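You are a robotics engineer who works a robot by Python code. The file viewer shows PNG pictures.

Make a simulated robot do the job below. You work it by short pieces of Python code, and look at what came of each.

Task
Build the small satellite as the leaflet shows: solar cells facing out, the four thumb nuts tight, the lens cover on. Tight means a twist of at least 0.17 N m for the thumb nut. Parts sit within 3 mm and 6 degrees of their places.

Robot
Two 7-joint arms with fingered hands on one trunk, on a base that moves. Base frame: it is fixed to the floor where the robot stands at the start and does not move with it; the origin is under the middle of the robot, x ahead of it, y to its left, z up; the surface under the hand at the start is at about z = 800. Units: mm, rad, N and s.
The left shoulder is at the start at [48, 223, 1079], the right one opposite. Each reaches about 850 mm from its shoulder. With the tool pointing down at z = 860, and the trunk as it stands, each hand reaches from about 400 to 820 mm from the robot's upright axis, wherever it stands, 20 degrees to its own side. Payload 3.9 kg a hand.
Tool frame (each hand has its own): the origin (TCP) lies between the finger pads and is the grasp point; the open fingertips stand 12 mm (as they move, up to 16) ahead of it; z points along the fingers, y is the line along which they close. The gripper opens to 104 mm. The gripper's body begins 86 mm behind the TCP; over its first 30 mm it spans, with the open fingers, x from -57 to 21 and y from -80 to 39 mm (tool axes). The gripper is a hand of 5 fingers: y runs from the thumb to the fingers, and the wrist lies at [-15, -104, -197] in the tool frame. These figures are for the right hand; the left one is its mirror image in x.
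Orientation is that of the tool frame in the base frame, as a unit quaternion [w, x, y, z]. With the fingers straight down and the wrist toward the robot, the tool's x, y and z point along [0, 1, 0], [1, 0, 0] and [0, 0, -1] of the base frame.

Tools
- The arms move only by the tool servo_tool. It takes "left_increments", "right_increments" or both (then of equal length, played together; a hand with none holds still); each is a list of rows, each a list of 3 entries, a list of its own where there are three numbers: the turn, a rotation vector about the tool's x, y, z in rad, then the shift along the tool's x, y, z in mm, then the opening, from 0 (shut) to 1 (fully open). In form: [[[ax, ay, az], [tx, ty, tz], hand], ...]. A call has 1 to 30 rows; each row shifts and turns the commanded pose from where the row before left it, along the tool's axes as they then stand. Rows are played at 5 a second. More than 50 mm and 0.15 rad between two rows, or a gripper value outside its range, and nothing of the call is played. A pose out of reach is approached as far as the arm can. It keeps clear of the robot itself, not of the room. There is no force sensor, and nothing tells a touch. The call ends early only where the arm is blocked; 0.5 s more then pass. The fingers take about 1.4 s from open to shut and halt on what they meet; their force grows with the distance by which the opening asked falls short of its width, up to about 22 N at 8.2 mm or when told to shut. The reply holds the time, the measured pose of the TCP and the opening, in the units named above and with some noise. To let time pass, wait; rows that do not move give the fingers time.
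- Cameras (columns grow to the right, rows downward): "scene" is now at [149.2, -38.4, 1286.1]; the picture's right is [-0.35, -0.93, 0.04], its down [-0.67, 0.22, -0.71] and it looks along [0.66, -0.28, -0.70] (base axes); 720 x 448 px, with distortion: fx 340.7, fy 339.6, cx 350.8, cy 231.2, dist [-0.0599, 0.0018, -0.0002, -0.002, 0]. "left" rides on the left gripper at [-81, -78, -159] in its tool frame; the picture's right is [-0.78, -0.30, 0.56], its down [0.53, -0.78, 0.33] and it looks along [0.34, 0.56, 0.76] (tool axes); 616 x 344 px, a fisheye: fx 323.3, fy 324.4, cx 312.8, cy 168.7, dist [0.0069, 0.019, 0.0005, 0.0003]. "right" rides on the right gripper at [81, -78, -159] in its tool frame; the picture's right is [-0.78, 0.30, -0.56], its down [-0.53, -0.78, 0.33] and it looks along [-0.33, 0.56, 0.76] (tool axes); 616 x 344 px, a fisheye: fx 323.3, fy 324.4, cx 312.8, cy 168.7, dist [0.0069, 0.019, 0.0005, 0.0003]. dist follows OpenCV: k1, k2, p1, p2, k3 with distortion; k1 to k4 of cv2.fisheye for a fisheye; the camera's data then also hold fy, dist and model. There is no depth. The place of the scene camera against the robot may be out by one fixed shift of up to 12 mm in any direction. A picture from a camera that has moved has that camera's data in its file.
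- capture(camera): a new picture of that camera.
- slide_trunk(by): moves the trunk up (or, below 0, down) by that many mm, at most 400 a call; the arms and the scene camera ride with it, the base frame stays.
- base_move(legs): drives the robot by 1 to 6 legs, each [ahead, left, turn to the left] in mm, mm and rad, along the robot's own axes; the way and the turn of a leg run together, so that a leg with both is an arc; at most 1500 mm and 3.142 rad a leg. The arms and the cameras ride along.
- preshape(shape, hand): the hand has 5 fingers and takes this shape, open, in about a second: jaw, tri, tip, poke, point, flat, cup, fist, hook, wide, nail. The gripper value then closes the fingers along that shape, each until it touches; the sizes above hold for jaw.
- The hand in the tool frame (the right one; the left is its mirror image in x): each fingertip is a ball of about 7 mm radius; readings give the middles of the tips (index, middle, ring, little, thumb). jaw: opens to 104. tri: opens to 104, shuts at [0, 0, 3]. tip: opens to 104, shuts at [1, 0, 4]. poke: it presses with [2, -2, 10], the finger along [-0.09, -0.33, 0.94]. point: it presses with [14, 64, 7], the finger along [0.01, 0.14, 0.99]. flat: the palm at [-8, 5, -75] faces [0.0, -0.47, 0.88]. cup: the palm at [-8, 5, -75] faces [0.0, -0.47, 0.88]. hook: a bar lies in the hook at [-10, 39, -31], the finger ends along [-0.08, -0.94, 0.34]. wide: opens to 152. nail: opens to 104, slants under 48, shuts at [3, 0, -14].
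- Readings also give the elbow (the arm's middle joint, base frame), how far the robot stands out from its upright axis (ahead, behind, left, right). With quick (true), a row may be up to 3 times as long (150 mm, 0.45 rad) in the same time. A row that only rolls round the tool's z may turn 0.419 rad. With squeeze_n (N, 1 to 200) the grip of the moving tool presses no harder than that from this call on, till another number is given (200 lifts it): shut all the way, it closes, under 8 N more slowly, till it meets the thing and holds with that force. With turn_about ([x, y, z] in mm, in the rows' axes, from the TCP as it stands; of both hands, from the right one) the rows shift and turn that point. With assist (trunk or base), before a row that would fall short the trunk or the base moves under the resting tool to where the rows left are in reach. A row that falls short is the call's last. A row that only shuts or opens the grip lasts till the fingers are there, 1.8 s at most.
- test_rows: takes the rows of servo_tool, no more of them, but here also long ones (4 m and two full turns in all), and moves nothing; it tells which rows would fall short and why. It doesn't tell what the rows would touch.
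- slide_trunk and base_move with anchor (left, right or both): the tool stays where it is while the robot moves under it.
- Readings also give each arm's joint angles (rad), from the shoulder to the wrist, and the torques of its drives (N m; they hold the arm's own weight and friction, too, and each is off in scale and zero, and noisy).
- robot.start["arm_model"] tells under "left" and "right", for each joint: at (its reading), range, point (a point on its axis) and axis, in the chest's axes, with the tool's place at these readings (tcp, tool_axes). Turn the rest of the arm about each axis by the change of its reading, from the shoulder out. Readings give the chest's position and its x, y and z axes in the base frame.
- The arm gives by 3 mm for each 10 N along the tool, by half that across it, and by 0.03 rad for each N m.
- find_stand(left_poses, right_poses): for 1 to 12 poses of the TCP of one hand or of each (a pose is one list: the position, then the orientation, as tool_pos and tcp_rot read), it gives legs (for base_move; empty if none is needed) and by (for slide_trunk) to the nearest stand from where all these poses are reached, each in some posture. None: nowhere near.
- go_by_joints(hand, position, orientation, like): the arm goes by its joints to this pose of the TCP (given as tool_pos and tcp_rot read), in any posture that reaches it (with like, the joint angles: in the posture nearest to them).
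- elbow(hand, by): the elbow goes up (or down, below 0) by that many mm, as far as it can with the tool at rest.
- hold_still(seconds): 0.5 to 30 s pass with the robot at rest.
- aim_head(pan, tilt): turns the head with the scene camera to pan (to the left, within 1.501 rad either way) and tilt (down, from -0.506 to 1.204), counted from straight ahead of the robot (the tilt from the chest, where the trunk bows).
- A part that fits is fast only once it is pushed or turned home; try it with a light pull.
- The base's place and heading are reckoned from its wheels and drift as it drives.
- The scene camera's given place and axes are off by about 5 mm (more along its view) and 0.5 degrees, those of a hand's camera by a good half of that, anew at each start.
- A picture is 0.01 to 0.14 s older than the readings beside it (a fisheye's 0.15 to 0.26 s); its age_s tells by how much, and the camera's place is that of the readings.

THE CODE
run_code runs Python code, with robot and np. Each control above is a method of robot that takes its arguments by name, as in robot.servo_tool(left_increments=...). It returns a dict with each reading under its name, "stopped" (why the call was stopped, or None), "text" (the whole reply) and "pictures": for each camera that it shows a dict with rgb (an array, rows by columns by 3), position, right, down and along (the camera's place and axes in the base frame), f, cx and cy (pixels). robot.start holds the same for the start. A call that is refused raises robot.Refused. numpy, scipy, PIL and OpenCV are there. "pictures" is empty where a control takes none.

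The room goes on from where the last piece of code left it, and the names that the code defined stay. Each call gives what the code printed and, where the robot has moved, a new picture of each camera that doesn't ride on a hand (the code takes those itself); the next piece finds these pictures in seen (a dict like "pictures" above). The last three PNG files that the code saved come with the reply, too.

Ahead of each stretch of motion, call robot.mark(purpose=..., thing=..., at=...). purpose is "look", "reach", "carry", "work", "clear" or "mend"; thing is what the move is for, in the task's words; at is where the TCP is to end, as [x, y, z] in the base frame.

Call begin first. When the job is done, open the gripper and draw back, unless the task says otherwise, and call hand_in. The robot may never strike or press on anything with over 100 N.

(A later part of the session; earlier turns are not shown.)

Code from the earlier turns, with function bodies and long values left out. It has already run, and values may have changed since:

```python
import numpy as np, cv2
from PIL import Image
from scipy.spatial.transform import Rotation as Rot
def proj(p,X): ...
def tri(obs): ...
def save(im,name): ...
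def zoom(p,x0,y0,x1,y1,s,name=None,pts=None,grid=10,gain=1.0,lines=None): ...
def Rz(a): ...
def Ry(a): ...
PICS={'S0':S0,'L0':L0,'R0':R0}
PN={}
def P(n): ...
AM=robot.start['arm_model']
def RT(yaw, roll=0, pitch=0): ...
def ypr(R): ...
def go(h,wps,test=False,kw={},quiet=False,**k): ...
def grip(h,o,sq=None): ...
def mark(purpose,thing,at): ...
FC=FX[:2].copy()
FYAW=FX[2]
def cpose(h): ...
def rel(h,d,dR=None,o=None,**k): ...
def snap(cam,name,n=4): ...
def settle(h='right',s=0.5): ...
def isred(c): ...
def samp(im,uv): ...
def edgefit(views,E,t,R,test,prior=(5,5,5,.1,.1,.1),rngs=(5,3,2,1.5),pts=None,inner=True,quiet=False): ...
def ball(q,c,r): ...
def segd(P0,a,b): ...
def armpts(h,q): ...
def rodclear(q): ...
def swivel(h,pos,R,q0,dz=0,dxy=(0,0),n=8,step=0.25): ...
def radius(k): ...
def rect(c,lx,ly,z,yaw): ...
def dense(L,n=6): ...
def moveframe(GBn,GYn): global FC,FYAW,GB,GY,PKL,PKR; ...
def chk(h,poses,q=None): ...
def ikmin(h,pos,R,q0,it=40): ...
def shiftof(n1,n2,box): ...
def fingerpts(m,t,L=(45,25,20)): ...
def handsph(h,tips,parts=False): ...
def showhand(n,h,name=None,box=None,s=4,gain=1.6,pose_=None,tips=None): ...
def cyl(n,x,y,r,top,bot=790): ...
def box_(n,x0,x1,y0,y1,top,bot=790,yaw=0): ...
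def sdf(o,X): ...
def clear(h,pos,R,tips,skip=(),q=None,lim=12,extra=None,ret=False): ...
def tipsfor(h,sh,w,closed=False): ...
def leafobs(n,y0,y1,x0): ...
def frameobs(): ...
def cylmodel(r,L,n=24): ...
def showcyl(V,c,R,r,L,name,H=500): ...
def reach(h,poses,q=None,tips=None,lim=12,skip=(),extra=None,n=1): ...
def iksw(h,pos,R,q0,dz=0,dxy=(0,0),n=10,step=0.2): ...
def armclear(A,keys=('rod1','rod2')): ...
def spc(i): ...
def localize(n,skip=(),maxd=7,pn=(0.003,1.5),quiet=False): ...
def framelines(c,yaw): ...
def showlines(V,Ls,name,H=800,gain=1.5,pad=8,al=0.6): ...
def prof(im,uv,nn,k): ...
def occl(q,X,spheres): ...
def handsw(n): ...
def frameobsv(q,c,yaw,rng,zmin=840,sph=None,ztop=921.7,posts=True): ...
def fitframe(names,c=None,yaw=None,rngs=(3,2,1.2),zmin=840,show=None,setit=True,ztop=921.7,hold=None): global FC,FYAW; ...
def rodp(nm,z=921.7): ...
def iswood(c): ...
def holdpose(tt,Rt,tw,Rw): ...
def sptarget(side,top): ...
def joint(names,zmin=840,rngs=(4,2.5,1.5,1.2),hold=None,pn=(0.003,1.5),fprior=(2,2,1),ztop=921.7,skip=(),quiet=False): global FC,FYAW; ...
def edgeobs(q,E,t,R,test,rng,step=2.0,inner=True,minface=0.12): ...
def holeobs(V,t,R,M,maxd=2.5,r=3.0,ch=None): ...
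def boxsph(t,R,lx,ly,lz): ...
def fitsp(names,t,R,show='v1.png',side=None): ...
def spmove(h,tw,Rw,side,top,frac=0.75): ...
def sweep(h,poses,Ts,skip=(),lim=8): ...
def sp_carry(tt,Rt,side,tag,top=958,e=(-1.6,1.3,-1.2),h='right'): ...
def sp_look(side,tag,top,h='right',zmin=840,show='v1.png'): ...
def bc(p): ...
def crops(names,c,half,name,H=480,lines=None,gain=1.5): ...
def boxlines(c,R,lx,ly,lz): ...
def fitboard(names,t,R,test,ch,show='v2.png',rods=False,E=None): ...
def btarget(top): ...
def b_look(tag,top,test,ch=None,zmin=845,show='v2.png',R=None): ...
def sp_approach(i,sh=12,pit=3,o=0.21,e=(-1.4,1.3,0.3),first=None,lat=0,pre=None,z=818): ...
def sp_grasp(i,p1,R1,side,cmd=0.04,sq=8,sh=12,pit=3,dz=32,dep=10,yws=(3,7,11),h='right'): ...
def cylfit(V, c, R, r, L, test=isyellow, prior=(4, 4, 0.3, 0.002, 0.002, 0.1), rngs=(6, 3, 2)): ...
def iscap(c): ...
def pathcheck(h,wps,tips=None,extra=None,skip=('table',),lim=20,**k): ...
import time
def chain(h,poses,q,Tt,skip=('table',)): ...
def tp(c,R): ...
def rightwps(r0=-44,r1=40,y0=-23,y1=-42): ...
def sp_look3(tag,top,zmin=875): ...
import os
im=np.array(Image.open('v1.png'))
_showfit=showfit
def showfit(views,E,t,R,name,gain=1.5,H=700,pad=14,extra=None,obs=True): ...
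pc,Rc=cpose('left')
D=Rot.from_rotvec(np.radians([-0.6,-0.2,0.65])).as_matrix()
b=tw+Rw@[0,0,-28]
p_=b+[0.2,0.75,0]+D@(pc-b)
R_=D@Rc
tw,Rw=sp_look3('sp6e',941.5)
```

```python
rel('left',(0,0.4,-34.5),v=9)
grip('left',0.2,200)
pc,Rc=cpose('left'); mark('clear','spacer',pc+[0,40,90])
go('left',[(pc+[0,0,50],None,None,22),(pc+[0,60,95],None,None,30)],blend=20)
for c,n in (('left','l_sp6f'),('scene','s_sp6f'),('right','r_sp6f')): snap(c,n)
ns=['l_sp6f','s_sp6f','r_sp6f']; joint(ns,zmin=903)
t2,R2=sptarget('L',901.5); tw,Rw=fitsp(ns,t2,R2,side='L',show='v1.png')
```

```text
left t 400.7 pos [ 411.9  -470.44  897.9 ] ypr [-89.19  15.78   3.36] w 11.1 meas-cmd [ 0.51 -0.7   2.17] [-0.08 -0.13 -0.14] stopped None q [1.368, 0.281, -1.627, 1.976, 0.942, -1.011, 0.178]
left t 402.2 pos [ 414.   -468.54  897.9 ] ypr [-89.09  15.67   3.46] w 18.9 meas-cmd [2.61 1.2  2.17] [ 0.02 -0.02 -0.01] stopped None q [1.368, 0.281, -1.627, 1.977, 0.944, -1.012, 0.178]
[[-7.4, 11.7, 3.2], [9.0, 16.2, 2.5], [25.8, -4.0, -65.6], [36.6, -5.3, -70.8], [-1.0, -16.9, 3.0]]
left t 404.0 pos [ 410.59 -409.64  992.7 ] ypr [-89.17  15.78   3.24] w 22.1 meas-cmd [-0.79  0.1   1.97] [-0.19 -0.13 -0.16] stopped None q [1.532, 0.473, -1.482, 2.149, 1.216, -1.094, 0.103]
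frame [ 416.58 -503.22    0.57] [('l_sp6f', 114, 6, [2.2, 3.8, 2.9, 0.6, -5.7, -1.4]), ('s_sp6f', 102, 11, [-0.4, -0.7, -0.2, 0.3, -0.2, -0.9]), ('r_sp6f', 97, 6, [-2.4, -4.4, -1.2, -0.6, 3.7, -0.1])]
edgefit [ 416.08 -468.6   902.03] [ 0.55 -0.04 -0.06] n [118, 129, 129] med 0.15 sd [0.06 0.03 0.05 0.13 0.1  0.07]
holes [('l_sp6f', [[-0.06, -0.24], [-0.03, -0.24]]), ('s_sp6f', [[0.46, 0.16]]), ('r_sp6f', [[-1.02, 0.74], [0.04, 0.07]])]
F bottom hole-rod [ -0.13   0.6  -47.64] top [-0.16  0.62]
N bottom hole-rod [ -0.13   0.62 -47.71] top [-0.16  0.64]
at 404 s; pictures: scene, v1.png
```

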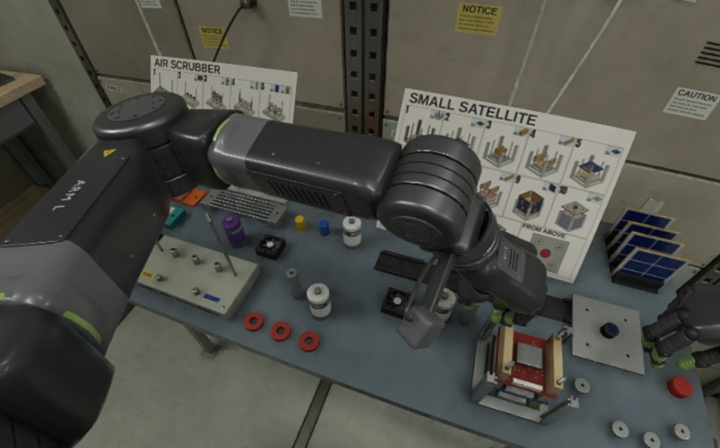

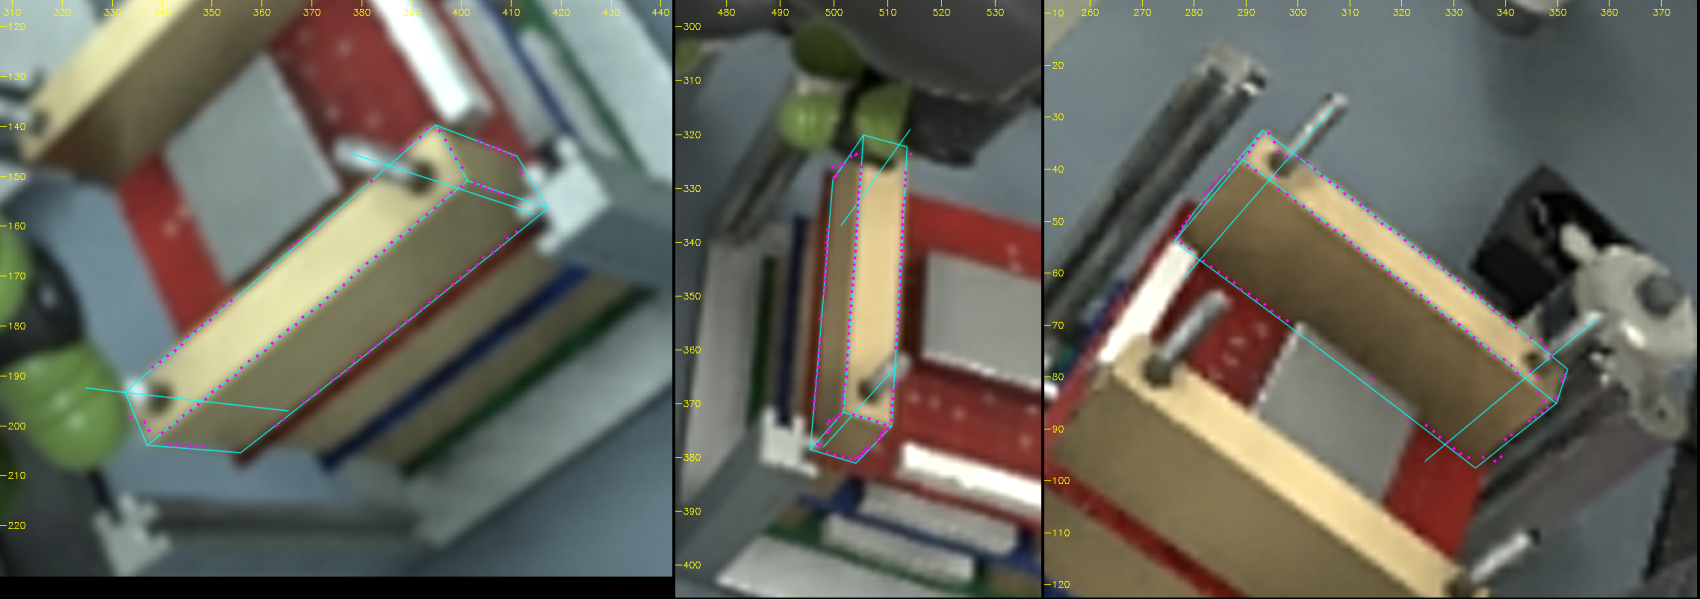

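```python
box_('spL',FC[0]-41,FC[0]+41,FC[1]+28,FC[1]+40,901.7); box_('spR',FC[0]-41,FC[0]+41,FC[1]-40,FC[1]-28,901.7)
C=np.array([730,-735,860.]); L=[]
for n,p in PICS.items():
    q=P(n); uv=proj(q,C); H,W=q['rgb'].shape[:2]
    if 20<uv[0]<W-20 and 20<uv[1]<H-20:
        oc=occl(q,np.array([C,C+[0,45,30],C+[0,-45,30],C+[-30,0,-30]]),handsw(n)).sum() if 'state' in p and 'left_fingertips' in p['state'] else -1
        L.append((n,p['cam'],p['st'],np.round(q['position']).tolist(),int(np.linalg.norm(q['position']-C)),int(oc)))
for l in L:
    if l[5]<=1 and (l[1]!='scene' or l[2]!=2): print(l)
```

```text
('S0', 'scene', 0, [151.0, -36.0, 1274.0], 997, -1)
('R0', 'right', 0, [247.0, -429.0, 1261.0], 698, -1)
('S2', 'scene', 1, [154.0, -392.0, 1264.0], 782, -1)
('R3', 'right', 1, [367.0, -478.0, 1158.0], 535, -1)
('S3', 'scene', 1, [154.0, -391.0, 1264.0], 783, -1)
('S4', 'scene', 1, [152.0, -391.0, 1268.0], 786, 1)
('S6', 'scene', 1, [156.0, -389.0, 1264.0], 782, 1)
('R13', 'right', 1, [354.0, -416.0, 1073.0], 536, 1)
('R14', 'right', 1, [354.0, -432.0, 1084.0], 532, 1)
('R15', 'right', 1, [354.0, -432.0, 1048.0], 518, 0)
('S15', 'scene', 1, [156.0, -391.0, 1264.0], 781, 1)
('R16', 'right', 1, [354.0, -431.0, 1048.0], 518, 0)
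('S16', 'scene', 1, [156.0, -391.0, 1264.0], 781, 1)
('L17', 'left', 1, [560.0, 54.0, 981.0], 815, 0)
('R17', 'right', 1, [351.0, -572.0, 1033.0], 447, 0)
('S17', 'scene', 1, [154.0, -392.0, 1267.0], 784, 0)
('R18a', 'right', 1, [353.0, -570.0, 971.0], 426, 0)
('R18', 'right', 1, [352.0, -572.0, 970.0], 425, 0)
('L18', 'left', 1, [560.0, 52.0, 980.0], 814, 0)
('S19', 'scene', 1, [155.0, -394.0, 1264.0], 781, 0)
('R19', 'right', 1, [352.0, -573.0, 969.0], 425, 0)
('R20', 'right', 1, [353.0, -572.0, 976.0], 426, 0)
('R21', 'right', 1, [353.0, -572.0, 976.0], 426, 0)
('S21', 'scene', 1, [153.0, -392.0, 1267.0], 784, 0)
('S22', 'scene', 1, [153.0, -392.0, 1265.0], 784, 0)
('R23', 'right', 1, [353.0, -572.0, 976.0], 426, 0)
('R24', 'right', 1, [333.0, -435.0, 1025.0], 524, 1)
('S24', 'scene', 1, [155.0, -391.0, 1265.0], 783, 0)
('R25', 'right', 1, [332.0, -437.0, 994.0], 514, 1)
('S25', 'scene', 1, [155.0, -391.0, 1264.0], 782, 0)
('R26', 'right', 1, [333.0, -438.0, 988.0], 512, 1)
('S26', 'scene', 1, [155.0, -391.0, 1264.0], 782, 0)
('R27', 'right', 1, [332.0, -437.0, 1005.0], 517, 1)
('S27', 'scene', 1, [155.0, -391.0, 1264.0], 782, 0)
('R28', 'right', 1, [323.0, -436.0, 1003.0], 525, 1)
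('s_d1', 'scene', 1, [156.0, -395.0, 1262.0], 779, 0)
('s_e0', 'scene', 1, [155.0, -393.0, 1265.0], 781, 1)
('l_e0', 'left', 1, [513.0, -214.0, 1141.0], 630, 0)
('s_e3', 'scene', 1, [156.0, -391.0, 1265.0], 782, 1)
('l_e3', 'left', 1, [513.0, -210.0, 1142.0], 634, 0)
('s_e7', 'scene', 1, [157.0, -392.0, 1263.0], 780, 1)
('s_e8', 'scene', 1, [156.0, -393.0, 1263.0], 780, 1)
('l_j1', 'left', 1, [512.0, -213.0, 1141.0], 631, 1)
('l_m6', 'left', 2, [307.0, -239.0, 960.0], 659, 1)
('l_m7', 'left', 2, [306.0, -238.0, 959.0], 660, 0)
at 404 s; pictures: none, as the robot has not moved
```

```python
crops(['R3','R15','R17'],C,95,'v1.png',H=560,gain=1.5)
crops(['R18','S17','s_sp6f'],C,95,'v2.png',H=560,gain=1.5)
crops(['l_e0','l_m7','R0'],C,95,'v3.png',H=560,gain=1.5)
```

```text
at 404 s; pictures: v1.png, v2.png, v3.png
```

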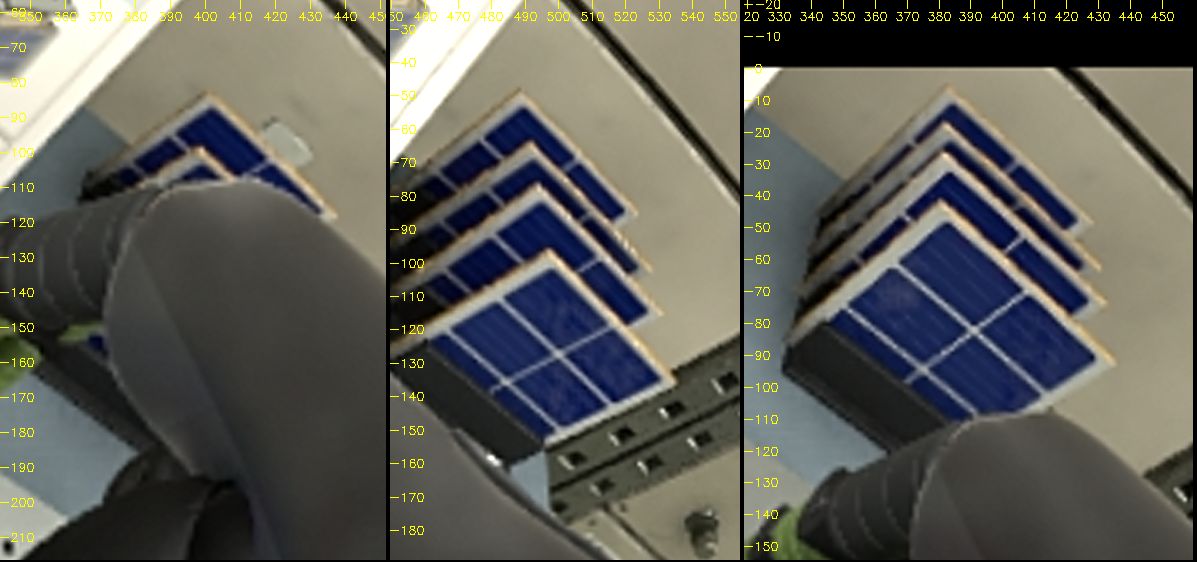

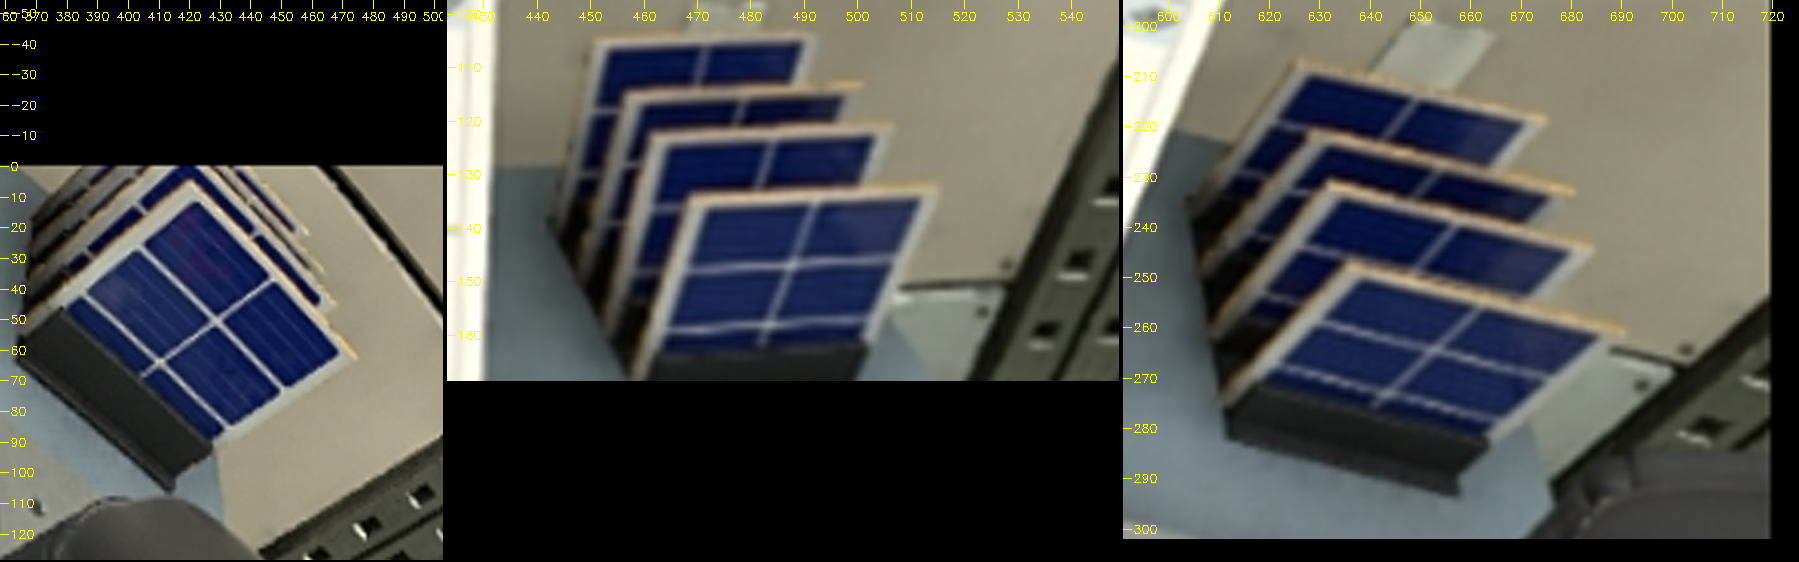

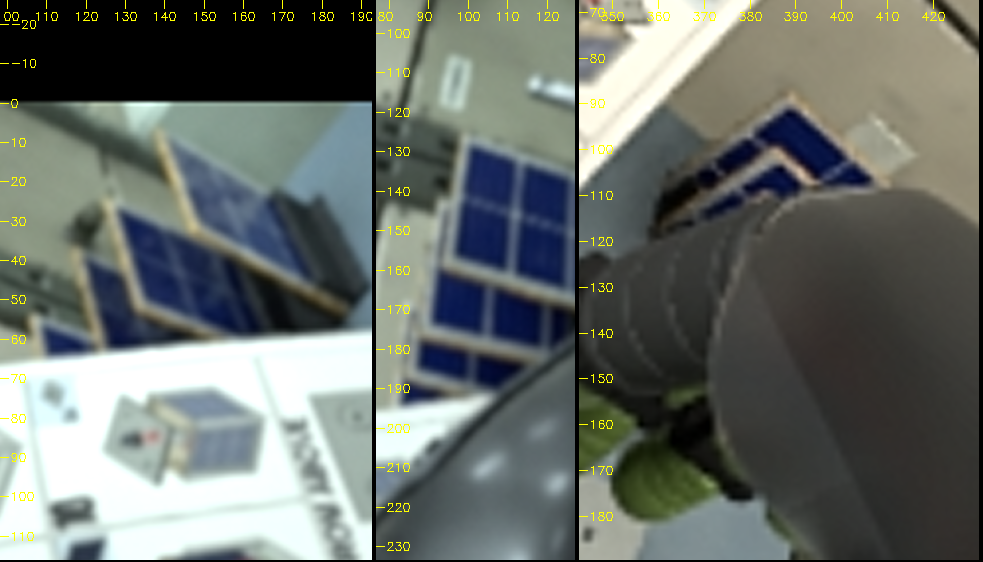

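```python
for n in ('R15','R17','S17','l_e0'):
    if n not in PN: localize(n)
a=zoom(PICS['R17'],325,0,445,120,7,gain=1.5); b=zoom(PICS['l_e0'],95,0,195,100,8.4,gain=1.3)
save(np.hstack([a,b]),'v1.png')
a=zoom(PICS['s_sp6f'],595,195,700,300,8,gain=1.5); b=zoom(PICS['S17'],430,95,535,200,8,gain=1.5)
save(np.hstack([a,b]),'v2.png')
```

```text
at 404 s; pictures: v1.png, v2.png
```

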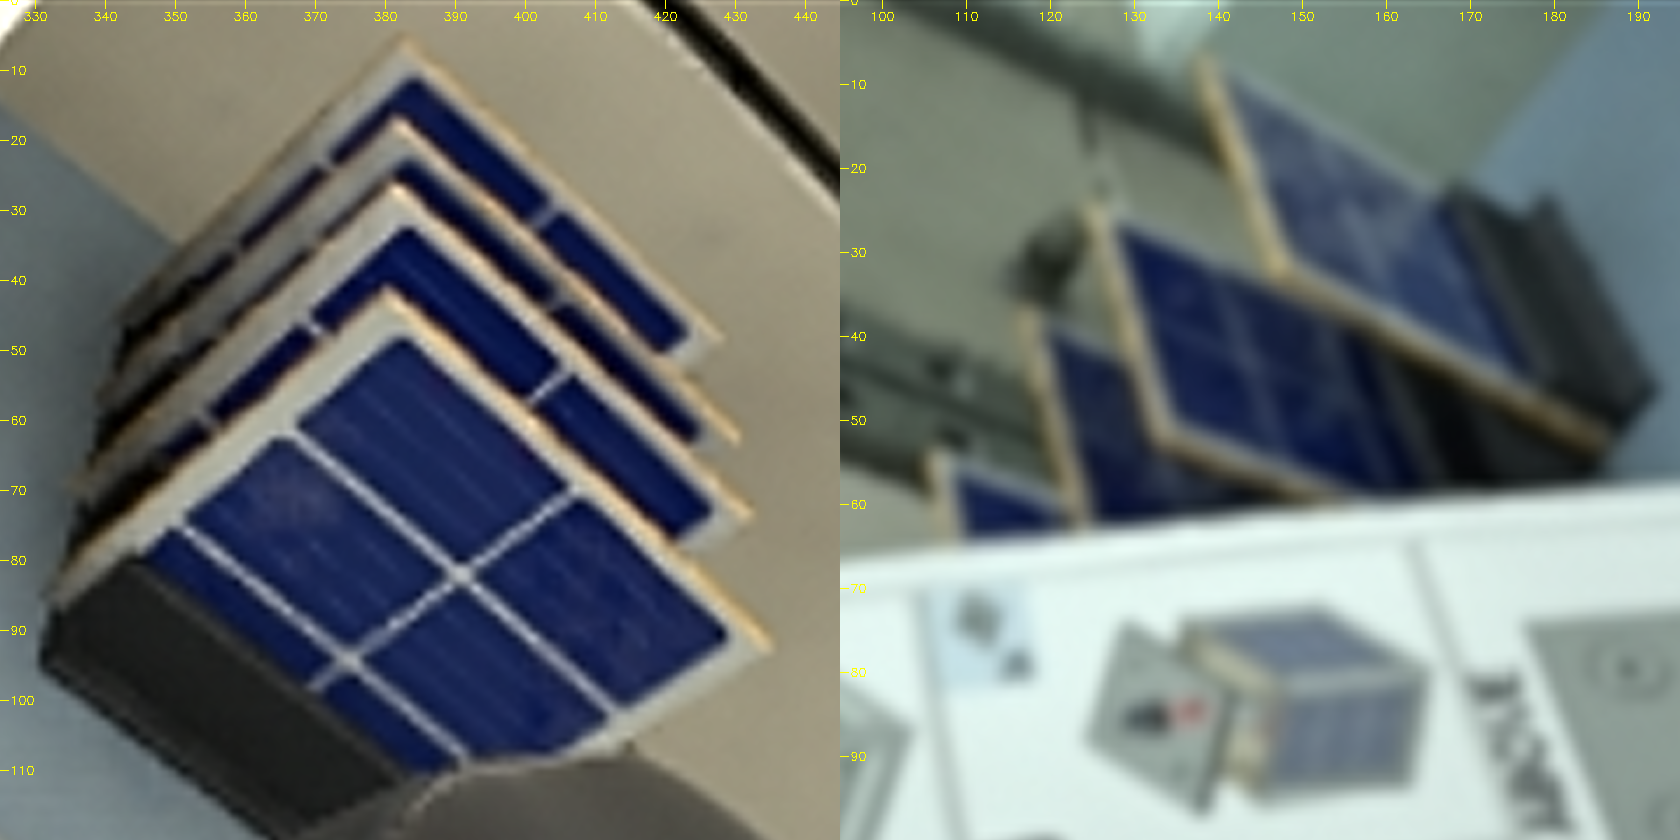

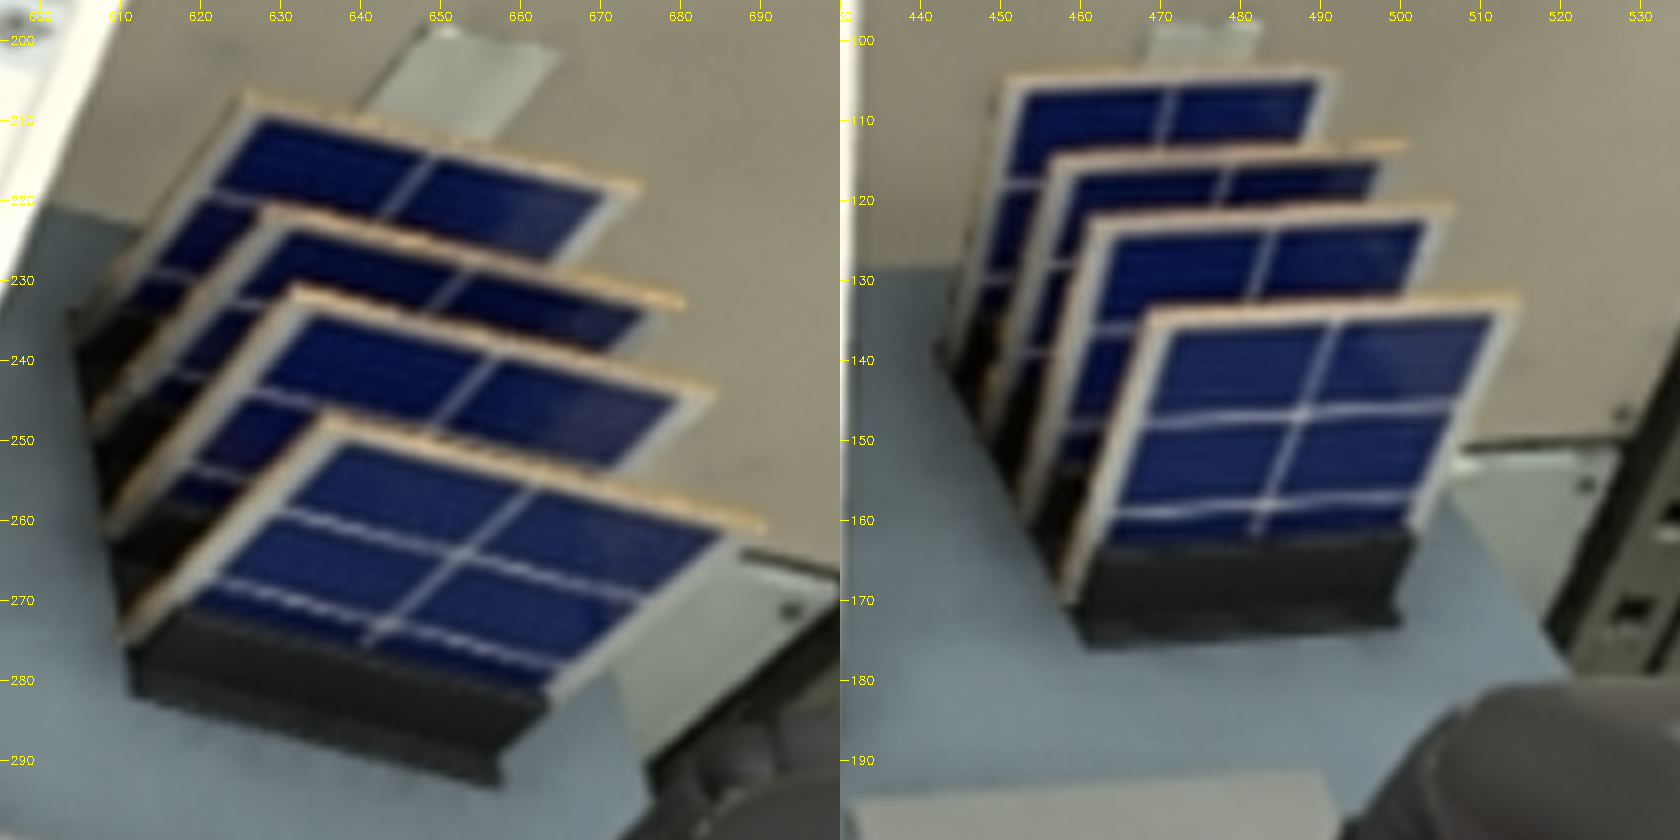

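```python
def cR(x,y): return np.array([325+x/7,y/7])
def cL(x,y): return np.array([95+(x-840)/8.4,y/8.4])
def cS(x,y): return np.array([595+x/8,195+y/8])
def cS2(x,y): return np.array([430+(x-840)/8,95+y/8])
O={'p1L':(cR(386,292),cL(1272,272),cS(322,420),cS2(1148,317)),
   'p1R':(cR(772,647),cL(1203,55),cS(768,527),cS2(1521,298)),
   'p2L':(cR(396,190),cL(1158,445),cS(292,291),cS2(1090,222)),
   'p2R':(cR(752,515),cL(1090,202),cS(717,393),cS2(1454,208)),
   'p3L':(cR(398,122),None,cS(258,211),cS2(1050,158)),
   'p3R':(cR(741,440),cL(1026,310),cS(687,303),cS2(1408,145)),
   'p4L':(cR(405,42),None,cS(245,99),cS2(1006,77)),
   'p4R':(cR(723,338),cL(938,453),cS(641,187),cS2(1337,69)),
   'p1Lb':(cR(52,595),cL(1605,445),cS(122,642),cS2(1065,603)),
   'rkL':(cR(38,665),cL(1660,390),cS(130,695),cS2(1085,648)),
   'rkR':(None,cL(1552,198),cS(503,790),cS2(1403,628)),
   'wL':(cR(130,560),cL(1545,375),cS(185,612),cS2(1100,548)),
   'wR':(None,cL(1455,180),cS(550,700),cS2(1418,532)),
   'x1':(cR(462,575),None,cS(461,554),cS2(1300,414)),'x2':(cR(349,660),None,cS(385,626),cS2(1264,505))}
Vs=[P(n) for n in ('R17','l_e0','s_sp6f','S17')]; PP={}
for k,o in O.items():
    X,e=tri([(q,u) for q,u in zip(Vs,o) if u is not None]); PP[k]=X; print(k,X,e)
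for i in (1,2,3,4): print(i,(PP['p%dL'%i]+PP['p%dR'%i])/2,np.linalg.norm(PP['p%dL'%i]-PP['p%dR'%i]),np.degrees(np.arctan2(*(PP['p%dL'%i]-PP['p%dR'%i])[1::-1]))-90)
```

```text
p1L [ 690.9  -689.58  896.36] [[-0.17, 0.05], [0.66, -0.02], [0.13, -0.32], [0.17, -0.33]]
p1R [ 690.19 -787.91  896.1 ] [[-0.82, 0.13], [-0.63, -0.24], [-0.46, -0.05], [0.43, 0.1]]
p2L [ 734.96 -690.9   895.08] [[-0.61, -0.07], [0.17, -0.04], [0.07, -0.18], [0.35, -0.18]]
p2R [ 731.56 -787.35  897.09] [[-0.35, 0.36], [0.12, -0.15], [0.01, -0.13], [-0.02, -0.35]]
p3L [ 762.19 -688.69  896.09] [[-1.13, -0.43], [1.0, -0.37], [0.08, 0.37]]
p3R [ 762.62 -788.7   896.14] [[-0.6, 0.23], [-0.57, -0.18], [-0.1, 0.12], [0.03, 0.01]]
p4L [ 802.8  -689.89  897.41] [[-0.29, -0.1], [0.12, -0.09], [0.13, 0.04]]
p4R [ 803.22 -786.73  896.56] [[-1.0, 0.17], [-0.63, -0.22], [-0.51, 0.18], [0.57, -0.29]]
p1Lb [ 693.51 -691.48  804.64] [[-0.16, 0.59], [0.17, -0.18], [0.02, -0.39], [-0.12, -0.15]]
rkL [ 677.96 -693.26  801.44] [[-0.43, -0.16], [-0.16, 0.04], [0.07, 0.08], [0.18, 0.0]]
rkR [ 679.52 -785.04  799.22] [[-0.3, -0.03], [-0.3, 0.06], [0.11, 0.13]]
wL [ 686.82 -693.86  826.98] [[0.39, -0.28], [0.04, 0.02], [-0.25, -0.18], [0.18, 0.33]]
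wR [ 686.61 -781.86  826.36] [[-0.69, -0.01], [-0.02, 0.51], [-0.31, 0.18]]
x1 [ 689.44 -738.09  865.61] [[-0.33, -0.04], [0.01, 0.07], [0.16, -0.17]]
x2 [ 688.36 -736.75  837.48] [[-0.47, -0.18], [0.16, -0.07], [0.22, 0.01]]
1 [ 690.54 -738.75  896.23] 98.33625157537833 -0.41581472406076614
2 [ 733.26 -739.13  896.08] 96.53057482768368 -2.01810255068105
3 [ 762.4  -738.7   896.12] 100.00432296377883 0.24803447482879903
4 [ 803.01 -738.31  896.99] 96.85007109904339 0.25351954272446164
at 404 s; pictures: none, as the robot has not moved
```

```python
def postview(n,sx,sy,half=13,s_=16,gain=1.3,c=None,yaw=None,z=901.3):
    c=FC if c is None else c; yaw=FYAW if yaw is None else yaw
    q=P(n); g=np.arange(-half,half,1/s_); Y,X=np.meshgrid(-g+53*sy,-g+53*sx)
    W=np.stack([X,Y,np.full_like(X,z)],-1)@Rz(yaw).T+[c[0],c[1],0]; uv=proj(q,W).astype(np.float32)
    im=np.ascontiguousarray(np.clip(cv2.remap(q['rgb'].astype(np.float32),uv[...,0],uv[...,1],cv2.INTER_CUBIC)*gain,0,255).astype(np.uint8))
    for v in (42,44,46,48,50,52,54,56,58,60,62,64):
        u=int((half+53*sy-v*sy)*s_); cv2.line(im,(u,0),(u,7),(255,255,0),1); 
        if v%4==0: cv2.putText(im,str(v),(u-8,20),0,0.4,(255,255,0),1)
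        u=int((half+53*sx-v*sx)*s_); cv2.line(im,(0,u),(7,u),(255,255,0),1)
        if v%4==0: cv2.putText(im,str(v),(9,u+4),0,0.4,(255,255,0),1)
    cv2.putText(im,'%s d%d'%(n,np.linalg.norm(q['position']-W[len(g)//2,len(g)//2])),(30,im.shape[0]-6),0,0.45,(0,255,255),1)
    return im
rows_=[np.hstack([postview(n,sx,sy) for n,sx,sy in r]) for r in ([('l_sp6e',1,1),('l_sp6f',1,1),('l_sp6f',-1,1),('l_sp6f',-1,-1)],[('r_sp6f',-1,-1),('r_sp6f',-1,1),('r_sp6f',1,1),('s_sp6f',-1,1)])]
save(np.vstack(rows_),'v1.png')
save(cv2.resize(PICS['r_sp6f']['rgb'],None,fx=2,fy=2,interpolation=cv2.INTER_CUBIC).astype(float)*1.2,'v2.png')
save(cv2.resize(PICS['l_sp6f']['rgb'],None,fx=2,fy=2,interpolation=cv2.INTER_CUBIC).astype(float)*1.2,'v3.png')
```

```text
at 404 s; pictures: v1.png, v2.png, v3.png
```

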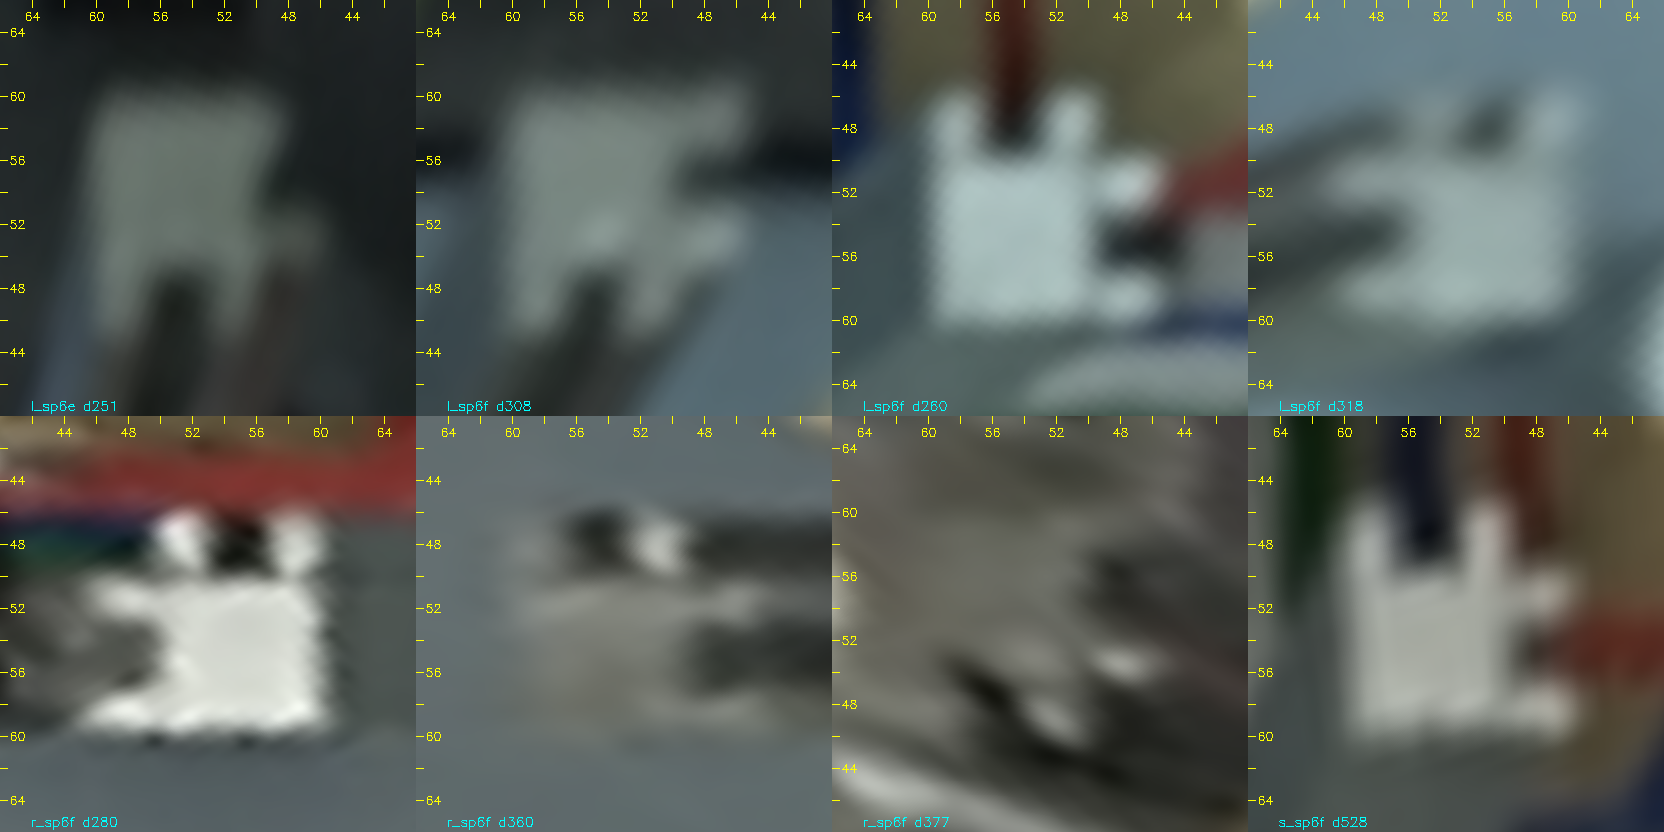

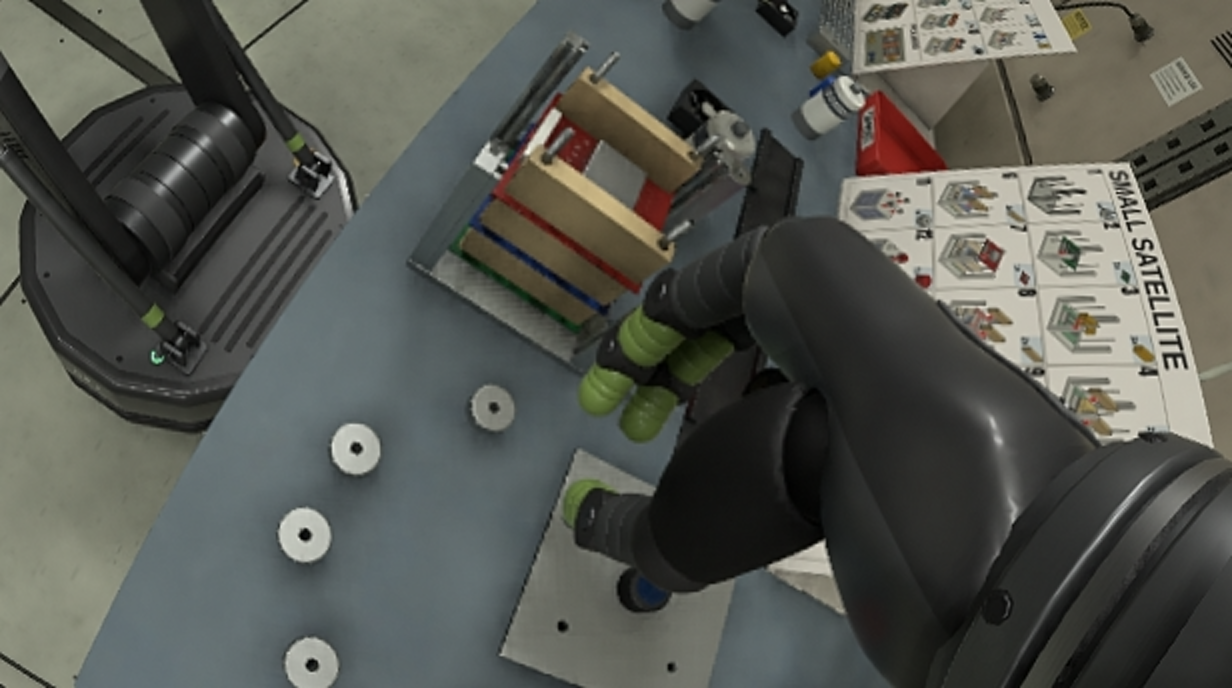

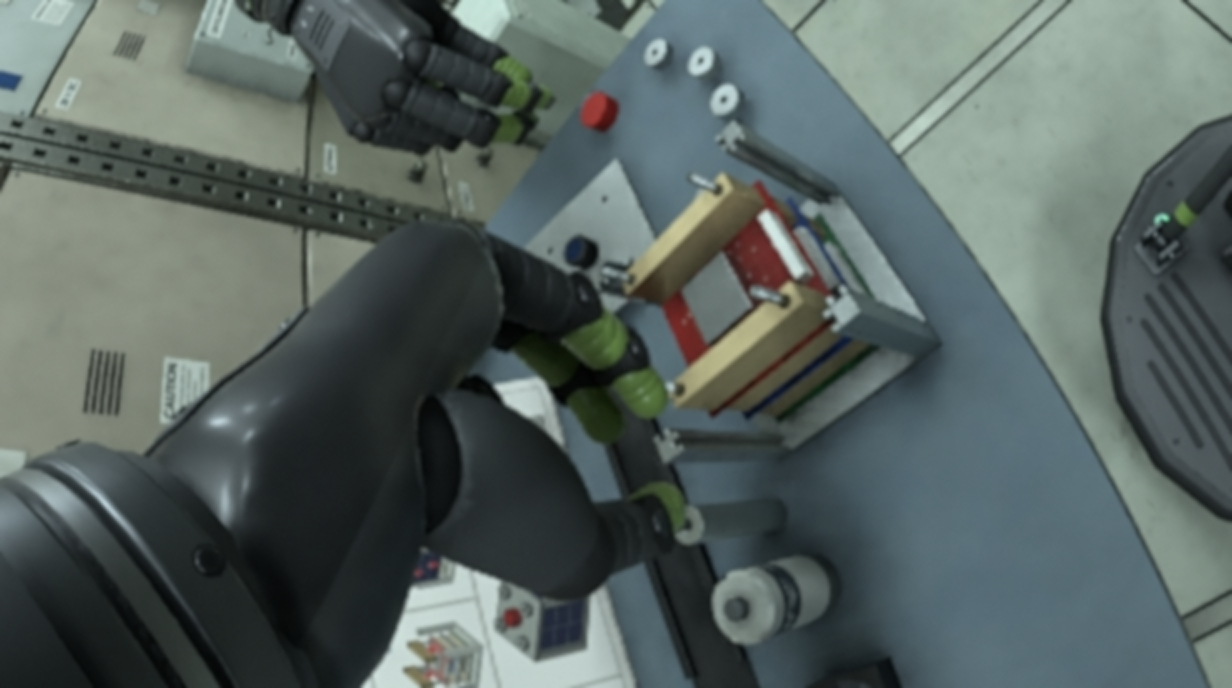

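```python
code=r'''
def bfk(h,Q):
    m=AM[h]; N=len(Q); R=np.tile(np.eye(3),(N,1,1)); t=np.zeros((N,3)); Os=[];As=[]
    for i in range(7):
        ax=np.array(m['axis'][i]); ax=ax/np.linalg.norm(ax); p=np.array(m['point'][i])
        Os.append(R@p+t); As.append(R@ax)
        K=np.array([[0,-ax[2],ax[1]],[ax[2],0,-ax[0]],[-ax[1],ax[0],0]]); a=(Q[:,i]-m['at'][i])[:,None,None]
        Ri=np.eye(3)+np.sin(a)*K+(1-np.cos(a))*(K@K); t=(R@(p-Ri@p)[...,None])[...,0]+t; R=R@Ri
    return R@np.array(m['tcp'])+t,R@np.array(m['tool_axes']).T,np.stack(Os,1),np.stack(As,1)
def bik(h,Pc,Rc,Q,it=70,null=True):
    rg=np.array(AM[h]['range']); Q=Q.copy()
    for k in range(it):
        p,R,O,A=bfk(h,Q); M=Rc@R.transpose(0,2,1)
        v=0.5*np.stack([M[:,2,1]-M[:,1,2],M[:,0,2]-M[:,2,0],M[:,1,0]-M[:,0,1]],1); s=np.linalg.norm(v,axis=1,keepdims=True)
        v=v/(s+1e-9)*np.arctan2(s,(np.trace(M,axis1=1,axis2=2)[:,None]-1)/2)
        e=np.concatenate([(Pc-p)/300,v],1); J=np.concatenate([np.cross(A,p[:,None]-O)/300,A],2).transpose(0,2,1)
        Ji=J.transpose(0,2,1)@np.linalg.inv(J@J.transpose(0,2,1)+1.5e-3*np.eye(6))
        dq=(Ji@e[...,None])[...,0]
        if null and k<it-8:
            g=np.exp(-(Q-rg[:,0])/0.15)-np.exp(-(rg[:,1]-Q)/0.15); g=g/(np.abs(g).max(1,keepdims=True)+1e-3)*0.15*(1-k/it)
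            dq+=g-(Ji@(J@g[...,None]))[...,0]
        m=np.abs(dq).max(1,keepdims=True); dq*=np.minimum(1,0.25/(m+1e-9)); Q=np.clip(Q+dq,rg[:,0],rg[:,1])
    p,R,O,A=bfk(h,Q); err=np.linalg.norm(p-Pc,axis=1)+300*np.linalg.norm(R-Rc,axis=(1,2))/1.414
    return Q,err,np.minimum(Q-rg[:,0],rg[:,1]-Q).min(1),O
def chestof(bx,by,hd,up):
    # up: slide from the start (100 = now)
    x=np.interp(up,[0,100,194],[9.6,-16,-30]); tilt=np.interp(up,[0,100,194],[7.6,2,0]); R=Rz(hd)
    return np.array([bx,by,1087+up])+R@[x,0,0],R@Ry(tilt)
SEEDS=np.array([[0.8,1.2,-0.7,1.8,1.9,-1.4,-1.1],[1.3,0.8,-1.5,1.6,0.6,-1.2,1.0],[1.5,1.2,-1.2,1.5,1.5,-1.4,-2.2],[1.0,0.8,-1.2,1.8,0,-1.4,2.2],[0.5,0.5,-0.3,1.5,-1,1,0],[2.0,1.4,-1.4,1.3,2.0,-1.5,-1.5]])
def margins(h,items,seeds=SEEDS):
    # items: (stand,pos,R)
    Pc=[];Rc=[]
    for st,pos,R in items:
        c,CR=chestof(*st); Pc.append(CR.T@(np.array(pos,float)-c)); Rc.append(CR.T@R)
    n=len(items); S=len(seeds)
    Q,err,m,O=bik(h,np.repeat(np.array(Pc),S,0),np.repeat(np.array(Rc),S,0),np.tile(seeds,(n,1)))
    sc=np.where(err<2,m,-err/300).reshape(n,S); j=sc.argmax(1)
    return sc[np.arange(n),j],Q.reshape(n,S,7)[np.arange(n),j]
'''
exec(code); open('lib.py','a').write(code)
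SIDE={'N':0,'R':90,'B':180,'L':-90}
def slotc(side,z): return np.r_[FC[:2],z]+Rz(FYAW+SIDE[side])@[-54.7,0,0]
t0=time.time()
for up in (100,190):
 for st in [(59,-367,0),(59,-500,0),(120,-560,0),(60,-600,0),(0,-560,0),(100,-700,25),(150,-750,35),(60,-300,-30),(100,-200,-45)]:
  out=[]
  for roll in (-30,0,30):
    it_=[((*st,up),(690,-738,886),RT(0,roll)),((*st,up),(803,-738,900),RT(0,roll))]+[((*st,up),slotc(sd,z),RT(SIDE[sd],roll)) for sd in 'NRBL' for z in (890,990)]
    sc,Q=margins('right',it_); out.append('r%+d: p1 %.2f p4 %.2f | '%(roll,sc[0],sc[1])+' '.join('%s %5.2f'%(sd,min(sc[2+2*i:4+2*i])) for i,sd in enumerate('NRBL')))
  print(up,st); print('    '+'\n    '.join(out))
print(time.time()-t0)
```

```text
100 (59, -367, 0)
    r-30: p1 0.85 p4 0.28 | N  0.03 R  0.09 B  0.40 L  0.21
    r+0: p1 1.12 p4 -0.05 | N -0.32 R  0.45 B  0.32 L  0.39
    r+30: p1 0.88 p4 -0.18 | N -0.48 R  0.64 B  0.15 L  0.33
100 (59, -500, 0)
    r-30: p1 0.70 p4 0.27 | N  0.18 R  0.08 B  0.55 L  0.05
    r+0: p1 1.01 p4 0.42 | N  0.11 R  0.44 B  0.33 L  0.14
    r+30: p1 1.20 p4 -0.04 | N -0.21 R  0.67 B  0.00 L  0.06
100 (120, -560, 0)
    r-30: p1 0.56 p4 0.63 | N -0.03 R -0.08 B  0.70 L -0.09
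    r+0: p1 0.85 p4 0.86 | N  0.18 R  0.28 B  0.40 L -0.02
    r+30: p1 0.91 p4 0.97 | N -0.18 R  0.63 B  0.03 L -0.24
100 (60, -600, 0)
    r-30: p1 0.62 p4 -0.06 | N -0.01 R  0.21 B  0.50 L -0.76
    r+0: p1 0.92 p4 0.38 | N  0.28 R  0.55 B  0.16 L -0.27
    r+30: p1 1.08 p4 0.31 | N  0.13 R  0.75 B -0.63 L -0.37
100 (0, -560, 0)
    r-30: p1 0.60 p4 -0.24 | N  0.15 R  0.34 B  0.39 L -0.80
    r+0: p1 0.83 p4 -0.19 | N  0.42 R  0.72 B -0.04 L -0.09
    r+30: p1 0.89 p4 -0.22 | N  0.19 R  0.62 B -0.49 L -0.06
100 (100, -700, 25)
    r-30: p1 0.42 p4 0.57 | N  0.02 R  0.08 B  0.84 L -0.25
    r+0: p1 0.65 p4 0.87 | N  0.25 R  0.29 B  0.50 L  0.00
    r+30: p1 0.60 p4 1.07 | N  0.16 R  0.57 B -0.04 L -0.22
100 (150, -750, 35)
    r-30: p1 0.33 p4 0.44 | N -0.04 R  0.08 B  0.75 L -0.04
    r+0: p1 0.41 p4 0.74 | N  0.18 R  0.19 B  0.62 L  0.01
    r+30: p1 0.33 p4 0.72 | N  0.08 R  0.41 B  0.11 L -0.32
100 (60, -300, -30)
    r-30: p1 -0.06 p4 -0.46 | N  0.23 R  0.60 B  0.01 L  0.01
    r+0: p1 -0.15 p4 -0.54 | N  0.19 R  0.77 B  0.04 L  0.20
    r+30: p1 -0.32 p4 -0.68 | N  0.27 R  0.28 B -0.34 L  0.23
100 (100, -200, -45)
    r-30: p1 -0.27 p4 -0.67 | N  0.23 R  0.93 B -0.51 L  0.04
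    r+0: p1 -0.40 p4 -0.76 | N  0.35 R  0.55 B -0.25 L  0.28
    r+30: p1 -0.60 p4 -0.92 | N  0.55 R -0.12 B -0.40 L  0.38
190 (59, -367, 0)
    r-30: p1 1.00 p4 -0.12 | N  0.14 R  0.21 B  0.48 L  0.25
    r+0: p1 0.94 p4 -0.17 | N -0.11 R  0.54 B  0.39 L  0.37
    r+30: p1 0.45 p4 -0.31 | N -0.07 R  0.70 B  0.19 L  0.28
190 (59, -500, 0)
    r-30: p1 0.79 p4 -0.12 | N  0.20 R  0.19 B  0.58 L  0.01
    r+0: p1 1.00 p4 -0.10 | N  0.19 R  0.53 B  0.37 L  0.13
    r+30: p1 0.92 p4 -0.17 | N  0.05 R  0.73 B -0.06 L  0.07
190 (120, -560, 0)
    r-30: p1 0.64 p4 0.47 | N -0.01 R  0.08 B  0.64 L -0.24
    r+0: p1 1.01 p4 0.73 | N  0.25 R  0.36 B  0.34 L -0.04
    r+30: p1 1.14 p4 0.61 | N  0.02 R  0.75 B -0.31 L -0.20
190 (60, -600, 0)
    r-30: p1 0.55 p4 -0.18 | N  0.02 R  0.32 B  0.39 L -0.77
    r+0: p1 0.81 p4 -0.10 | N  0.30 R  0.63 B -0.21 L -0.41
    r+30: p1 0.95 p4 -0.12 | N  0.24 R  0.70 B -0.66 L -0.35
190 (0, -560, 0)
    r-30: p1 0.35 p4 -0.36 | N  0.17 R  0.45 B  0.09 L -0.64
    r+0: p1 0.65 p4 -0.32 | N  0.47 R  0.82 B -0.14 L -0.29
    r+30: p1 0.44 p4 -0.35 | N  0.31 R  0.66 B -0.51 L -0.07
190 (100, -700, 25)
    r-30: p1 0.49 p4 0.69 | N  0.02 R  0.18 B  0.79 L -0.47
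    r+0: p1 0.83 p4 1.00 | N  0.26 R  0.38 B  0.46 L -0.14
    r+30: p1 0.82 p4 1.17 | N  0.27 R  0.69 B -0.13 L -0.32
190 (150, -750, 35)
    r-30: p1 0.39 p4 0.54 | N -0.05 R  0.18 B  0.86 L -0.25
    r+0: p1 0.60 p4 0.86 | N  0.19 R  0.28 B  0.58 L -0.23
    r+30: p1 0.55 p4 0.93 | N  0.20 R  0.53 B -0.07 L -0.49
190 (60, -300, -30)
    r-30: p1 -0.19 p4 -0.62 | N  0.33 R  0.71 B -0.14 L -0.03
    r+0: p1 -0.29 p4 -0.67 | N  0.28 R  0.80 B -0.06 L  0.21
    r+30: p1 -0.46 p4 -0.80 | N  0.39 R -0.01 B -0.47 L  0.25
190 (100, -200, -45)
    r-30: p1 -0.38 p4 -0.75 | N  0.34 R  0.91 B -0.25 L  0.02
    r+0: p1 -0.58 p4 -0.88 | N  0.43 R  0.56 B -0.29 L  0.28
    r+30: p1 -0.73 p4 -1.03 | N  0.68 R -0.21 B -0.50 L  0.40
8.75534200668335
at 404 s; pictures: none, as the robot has not moved
```

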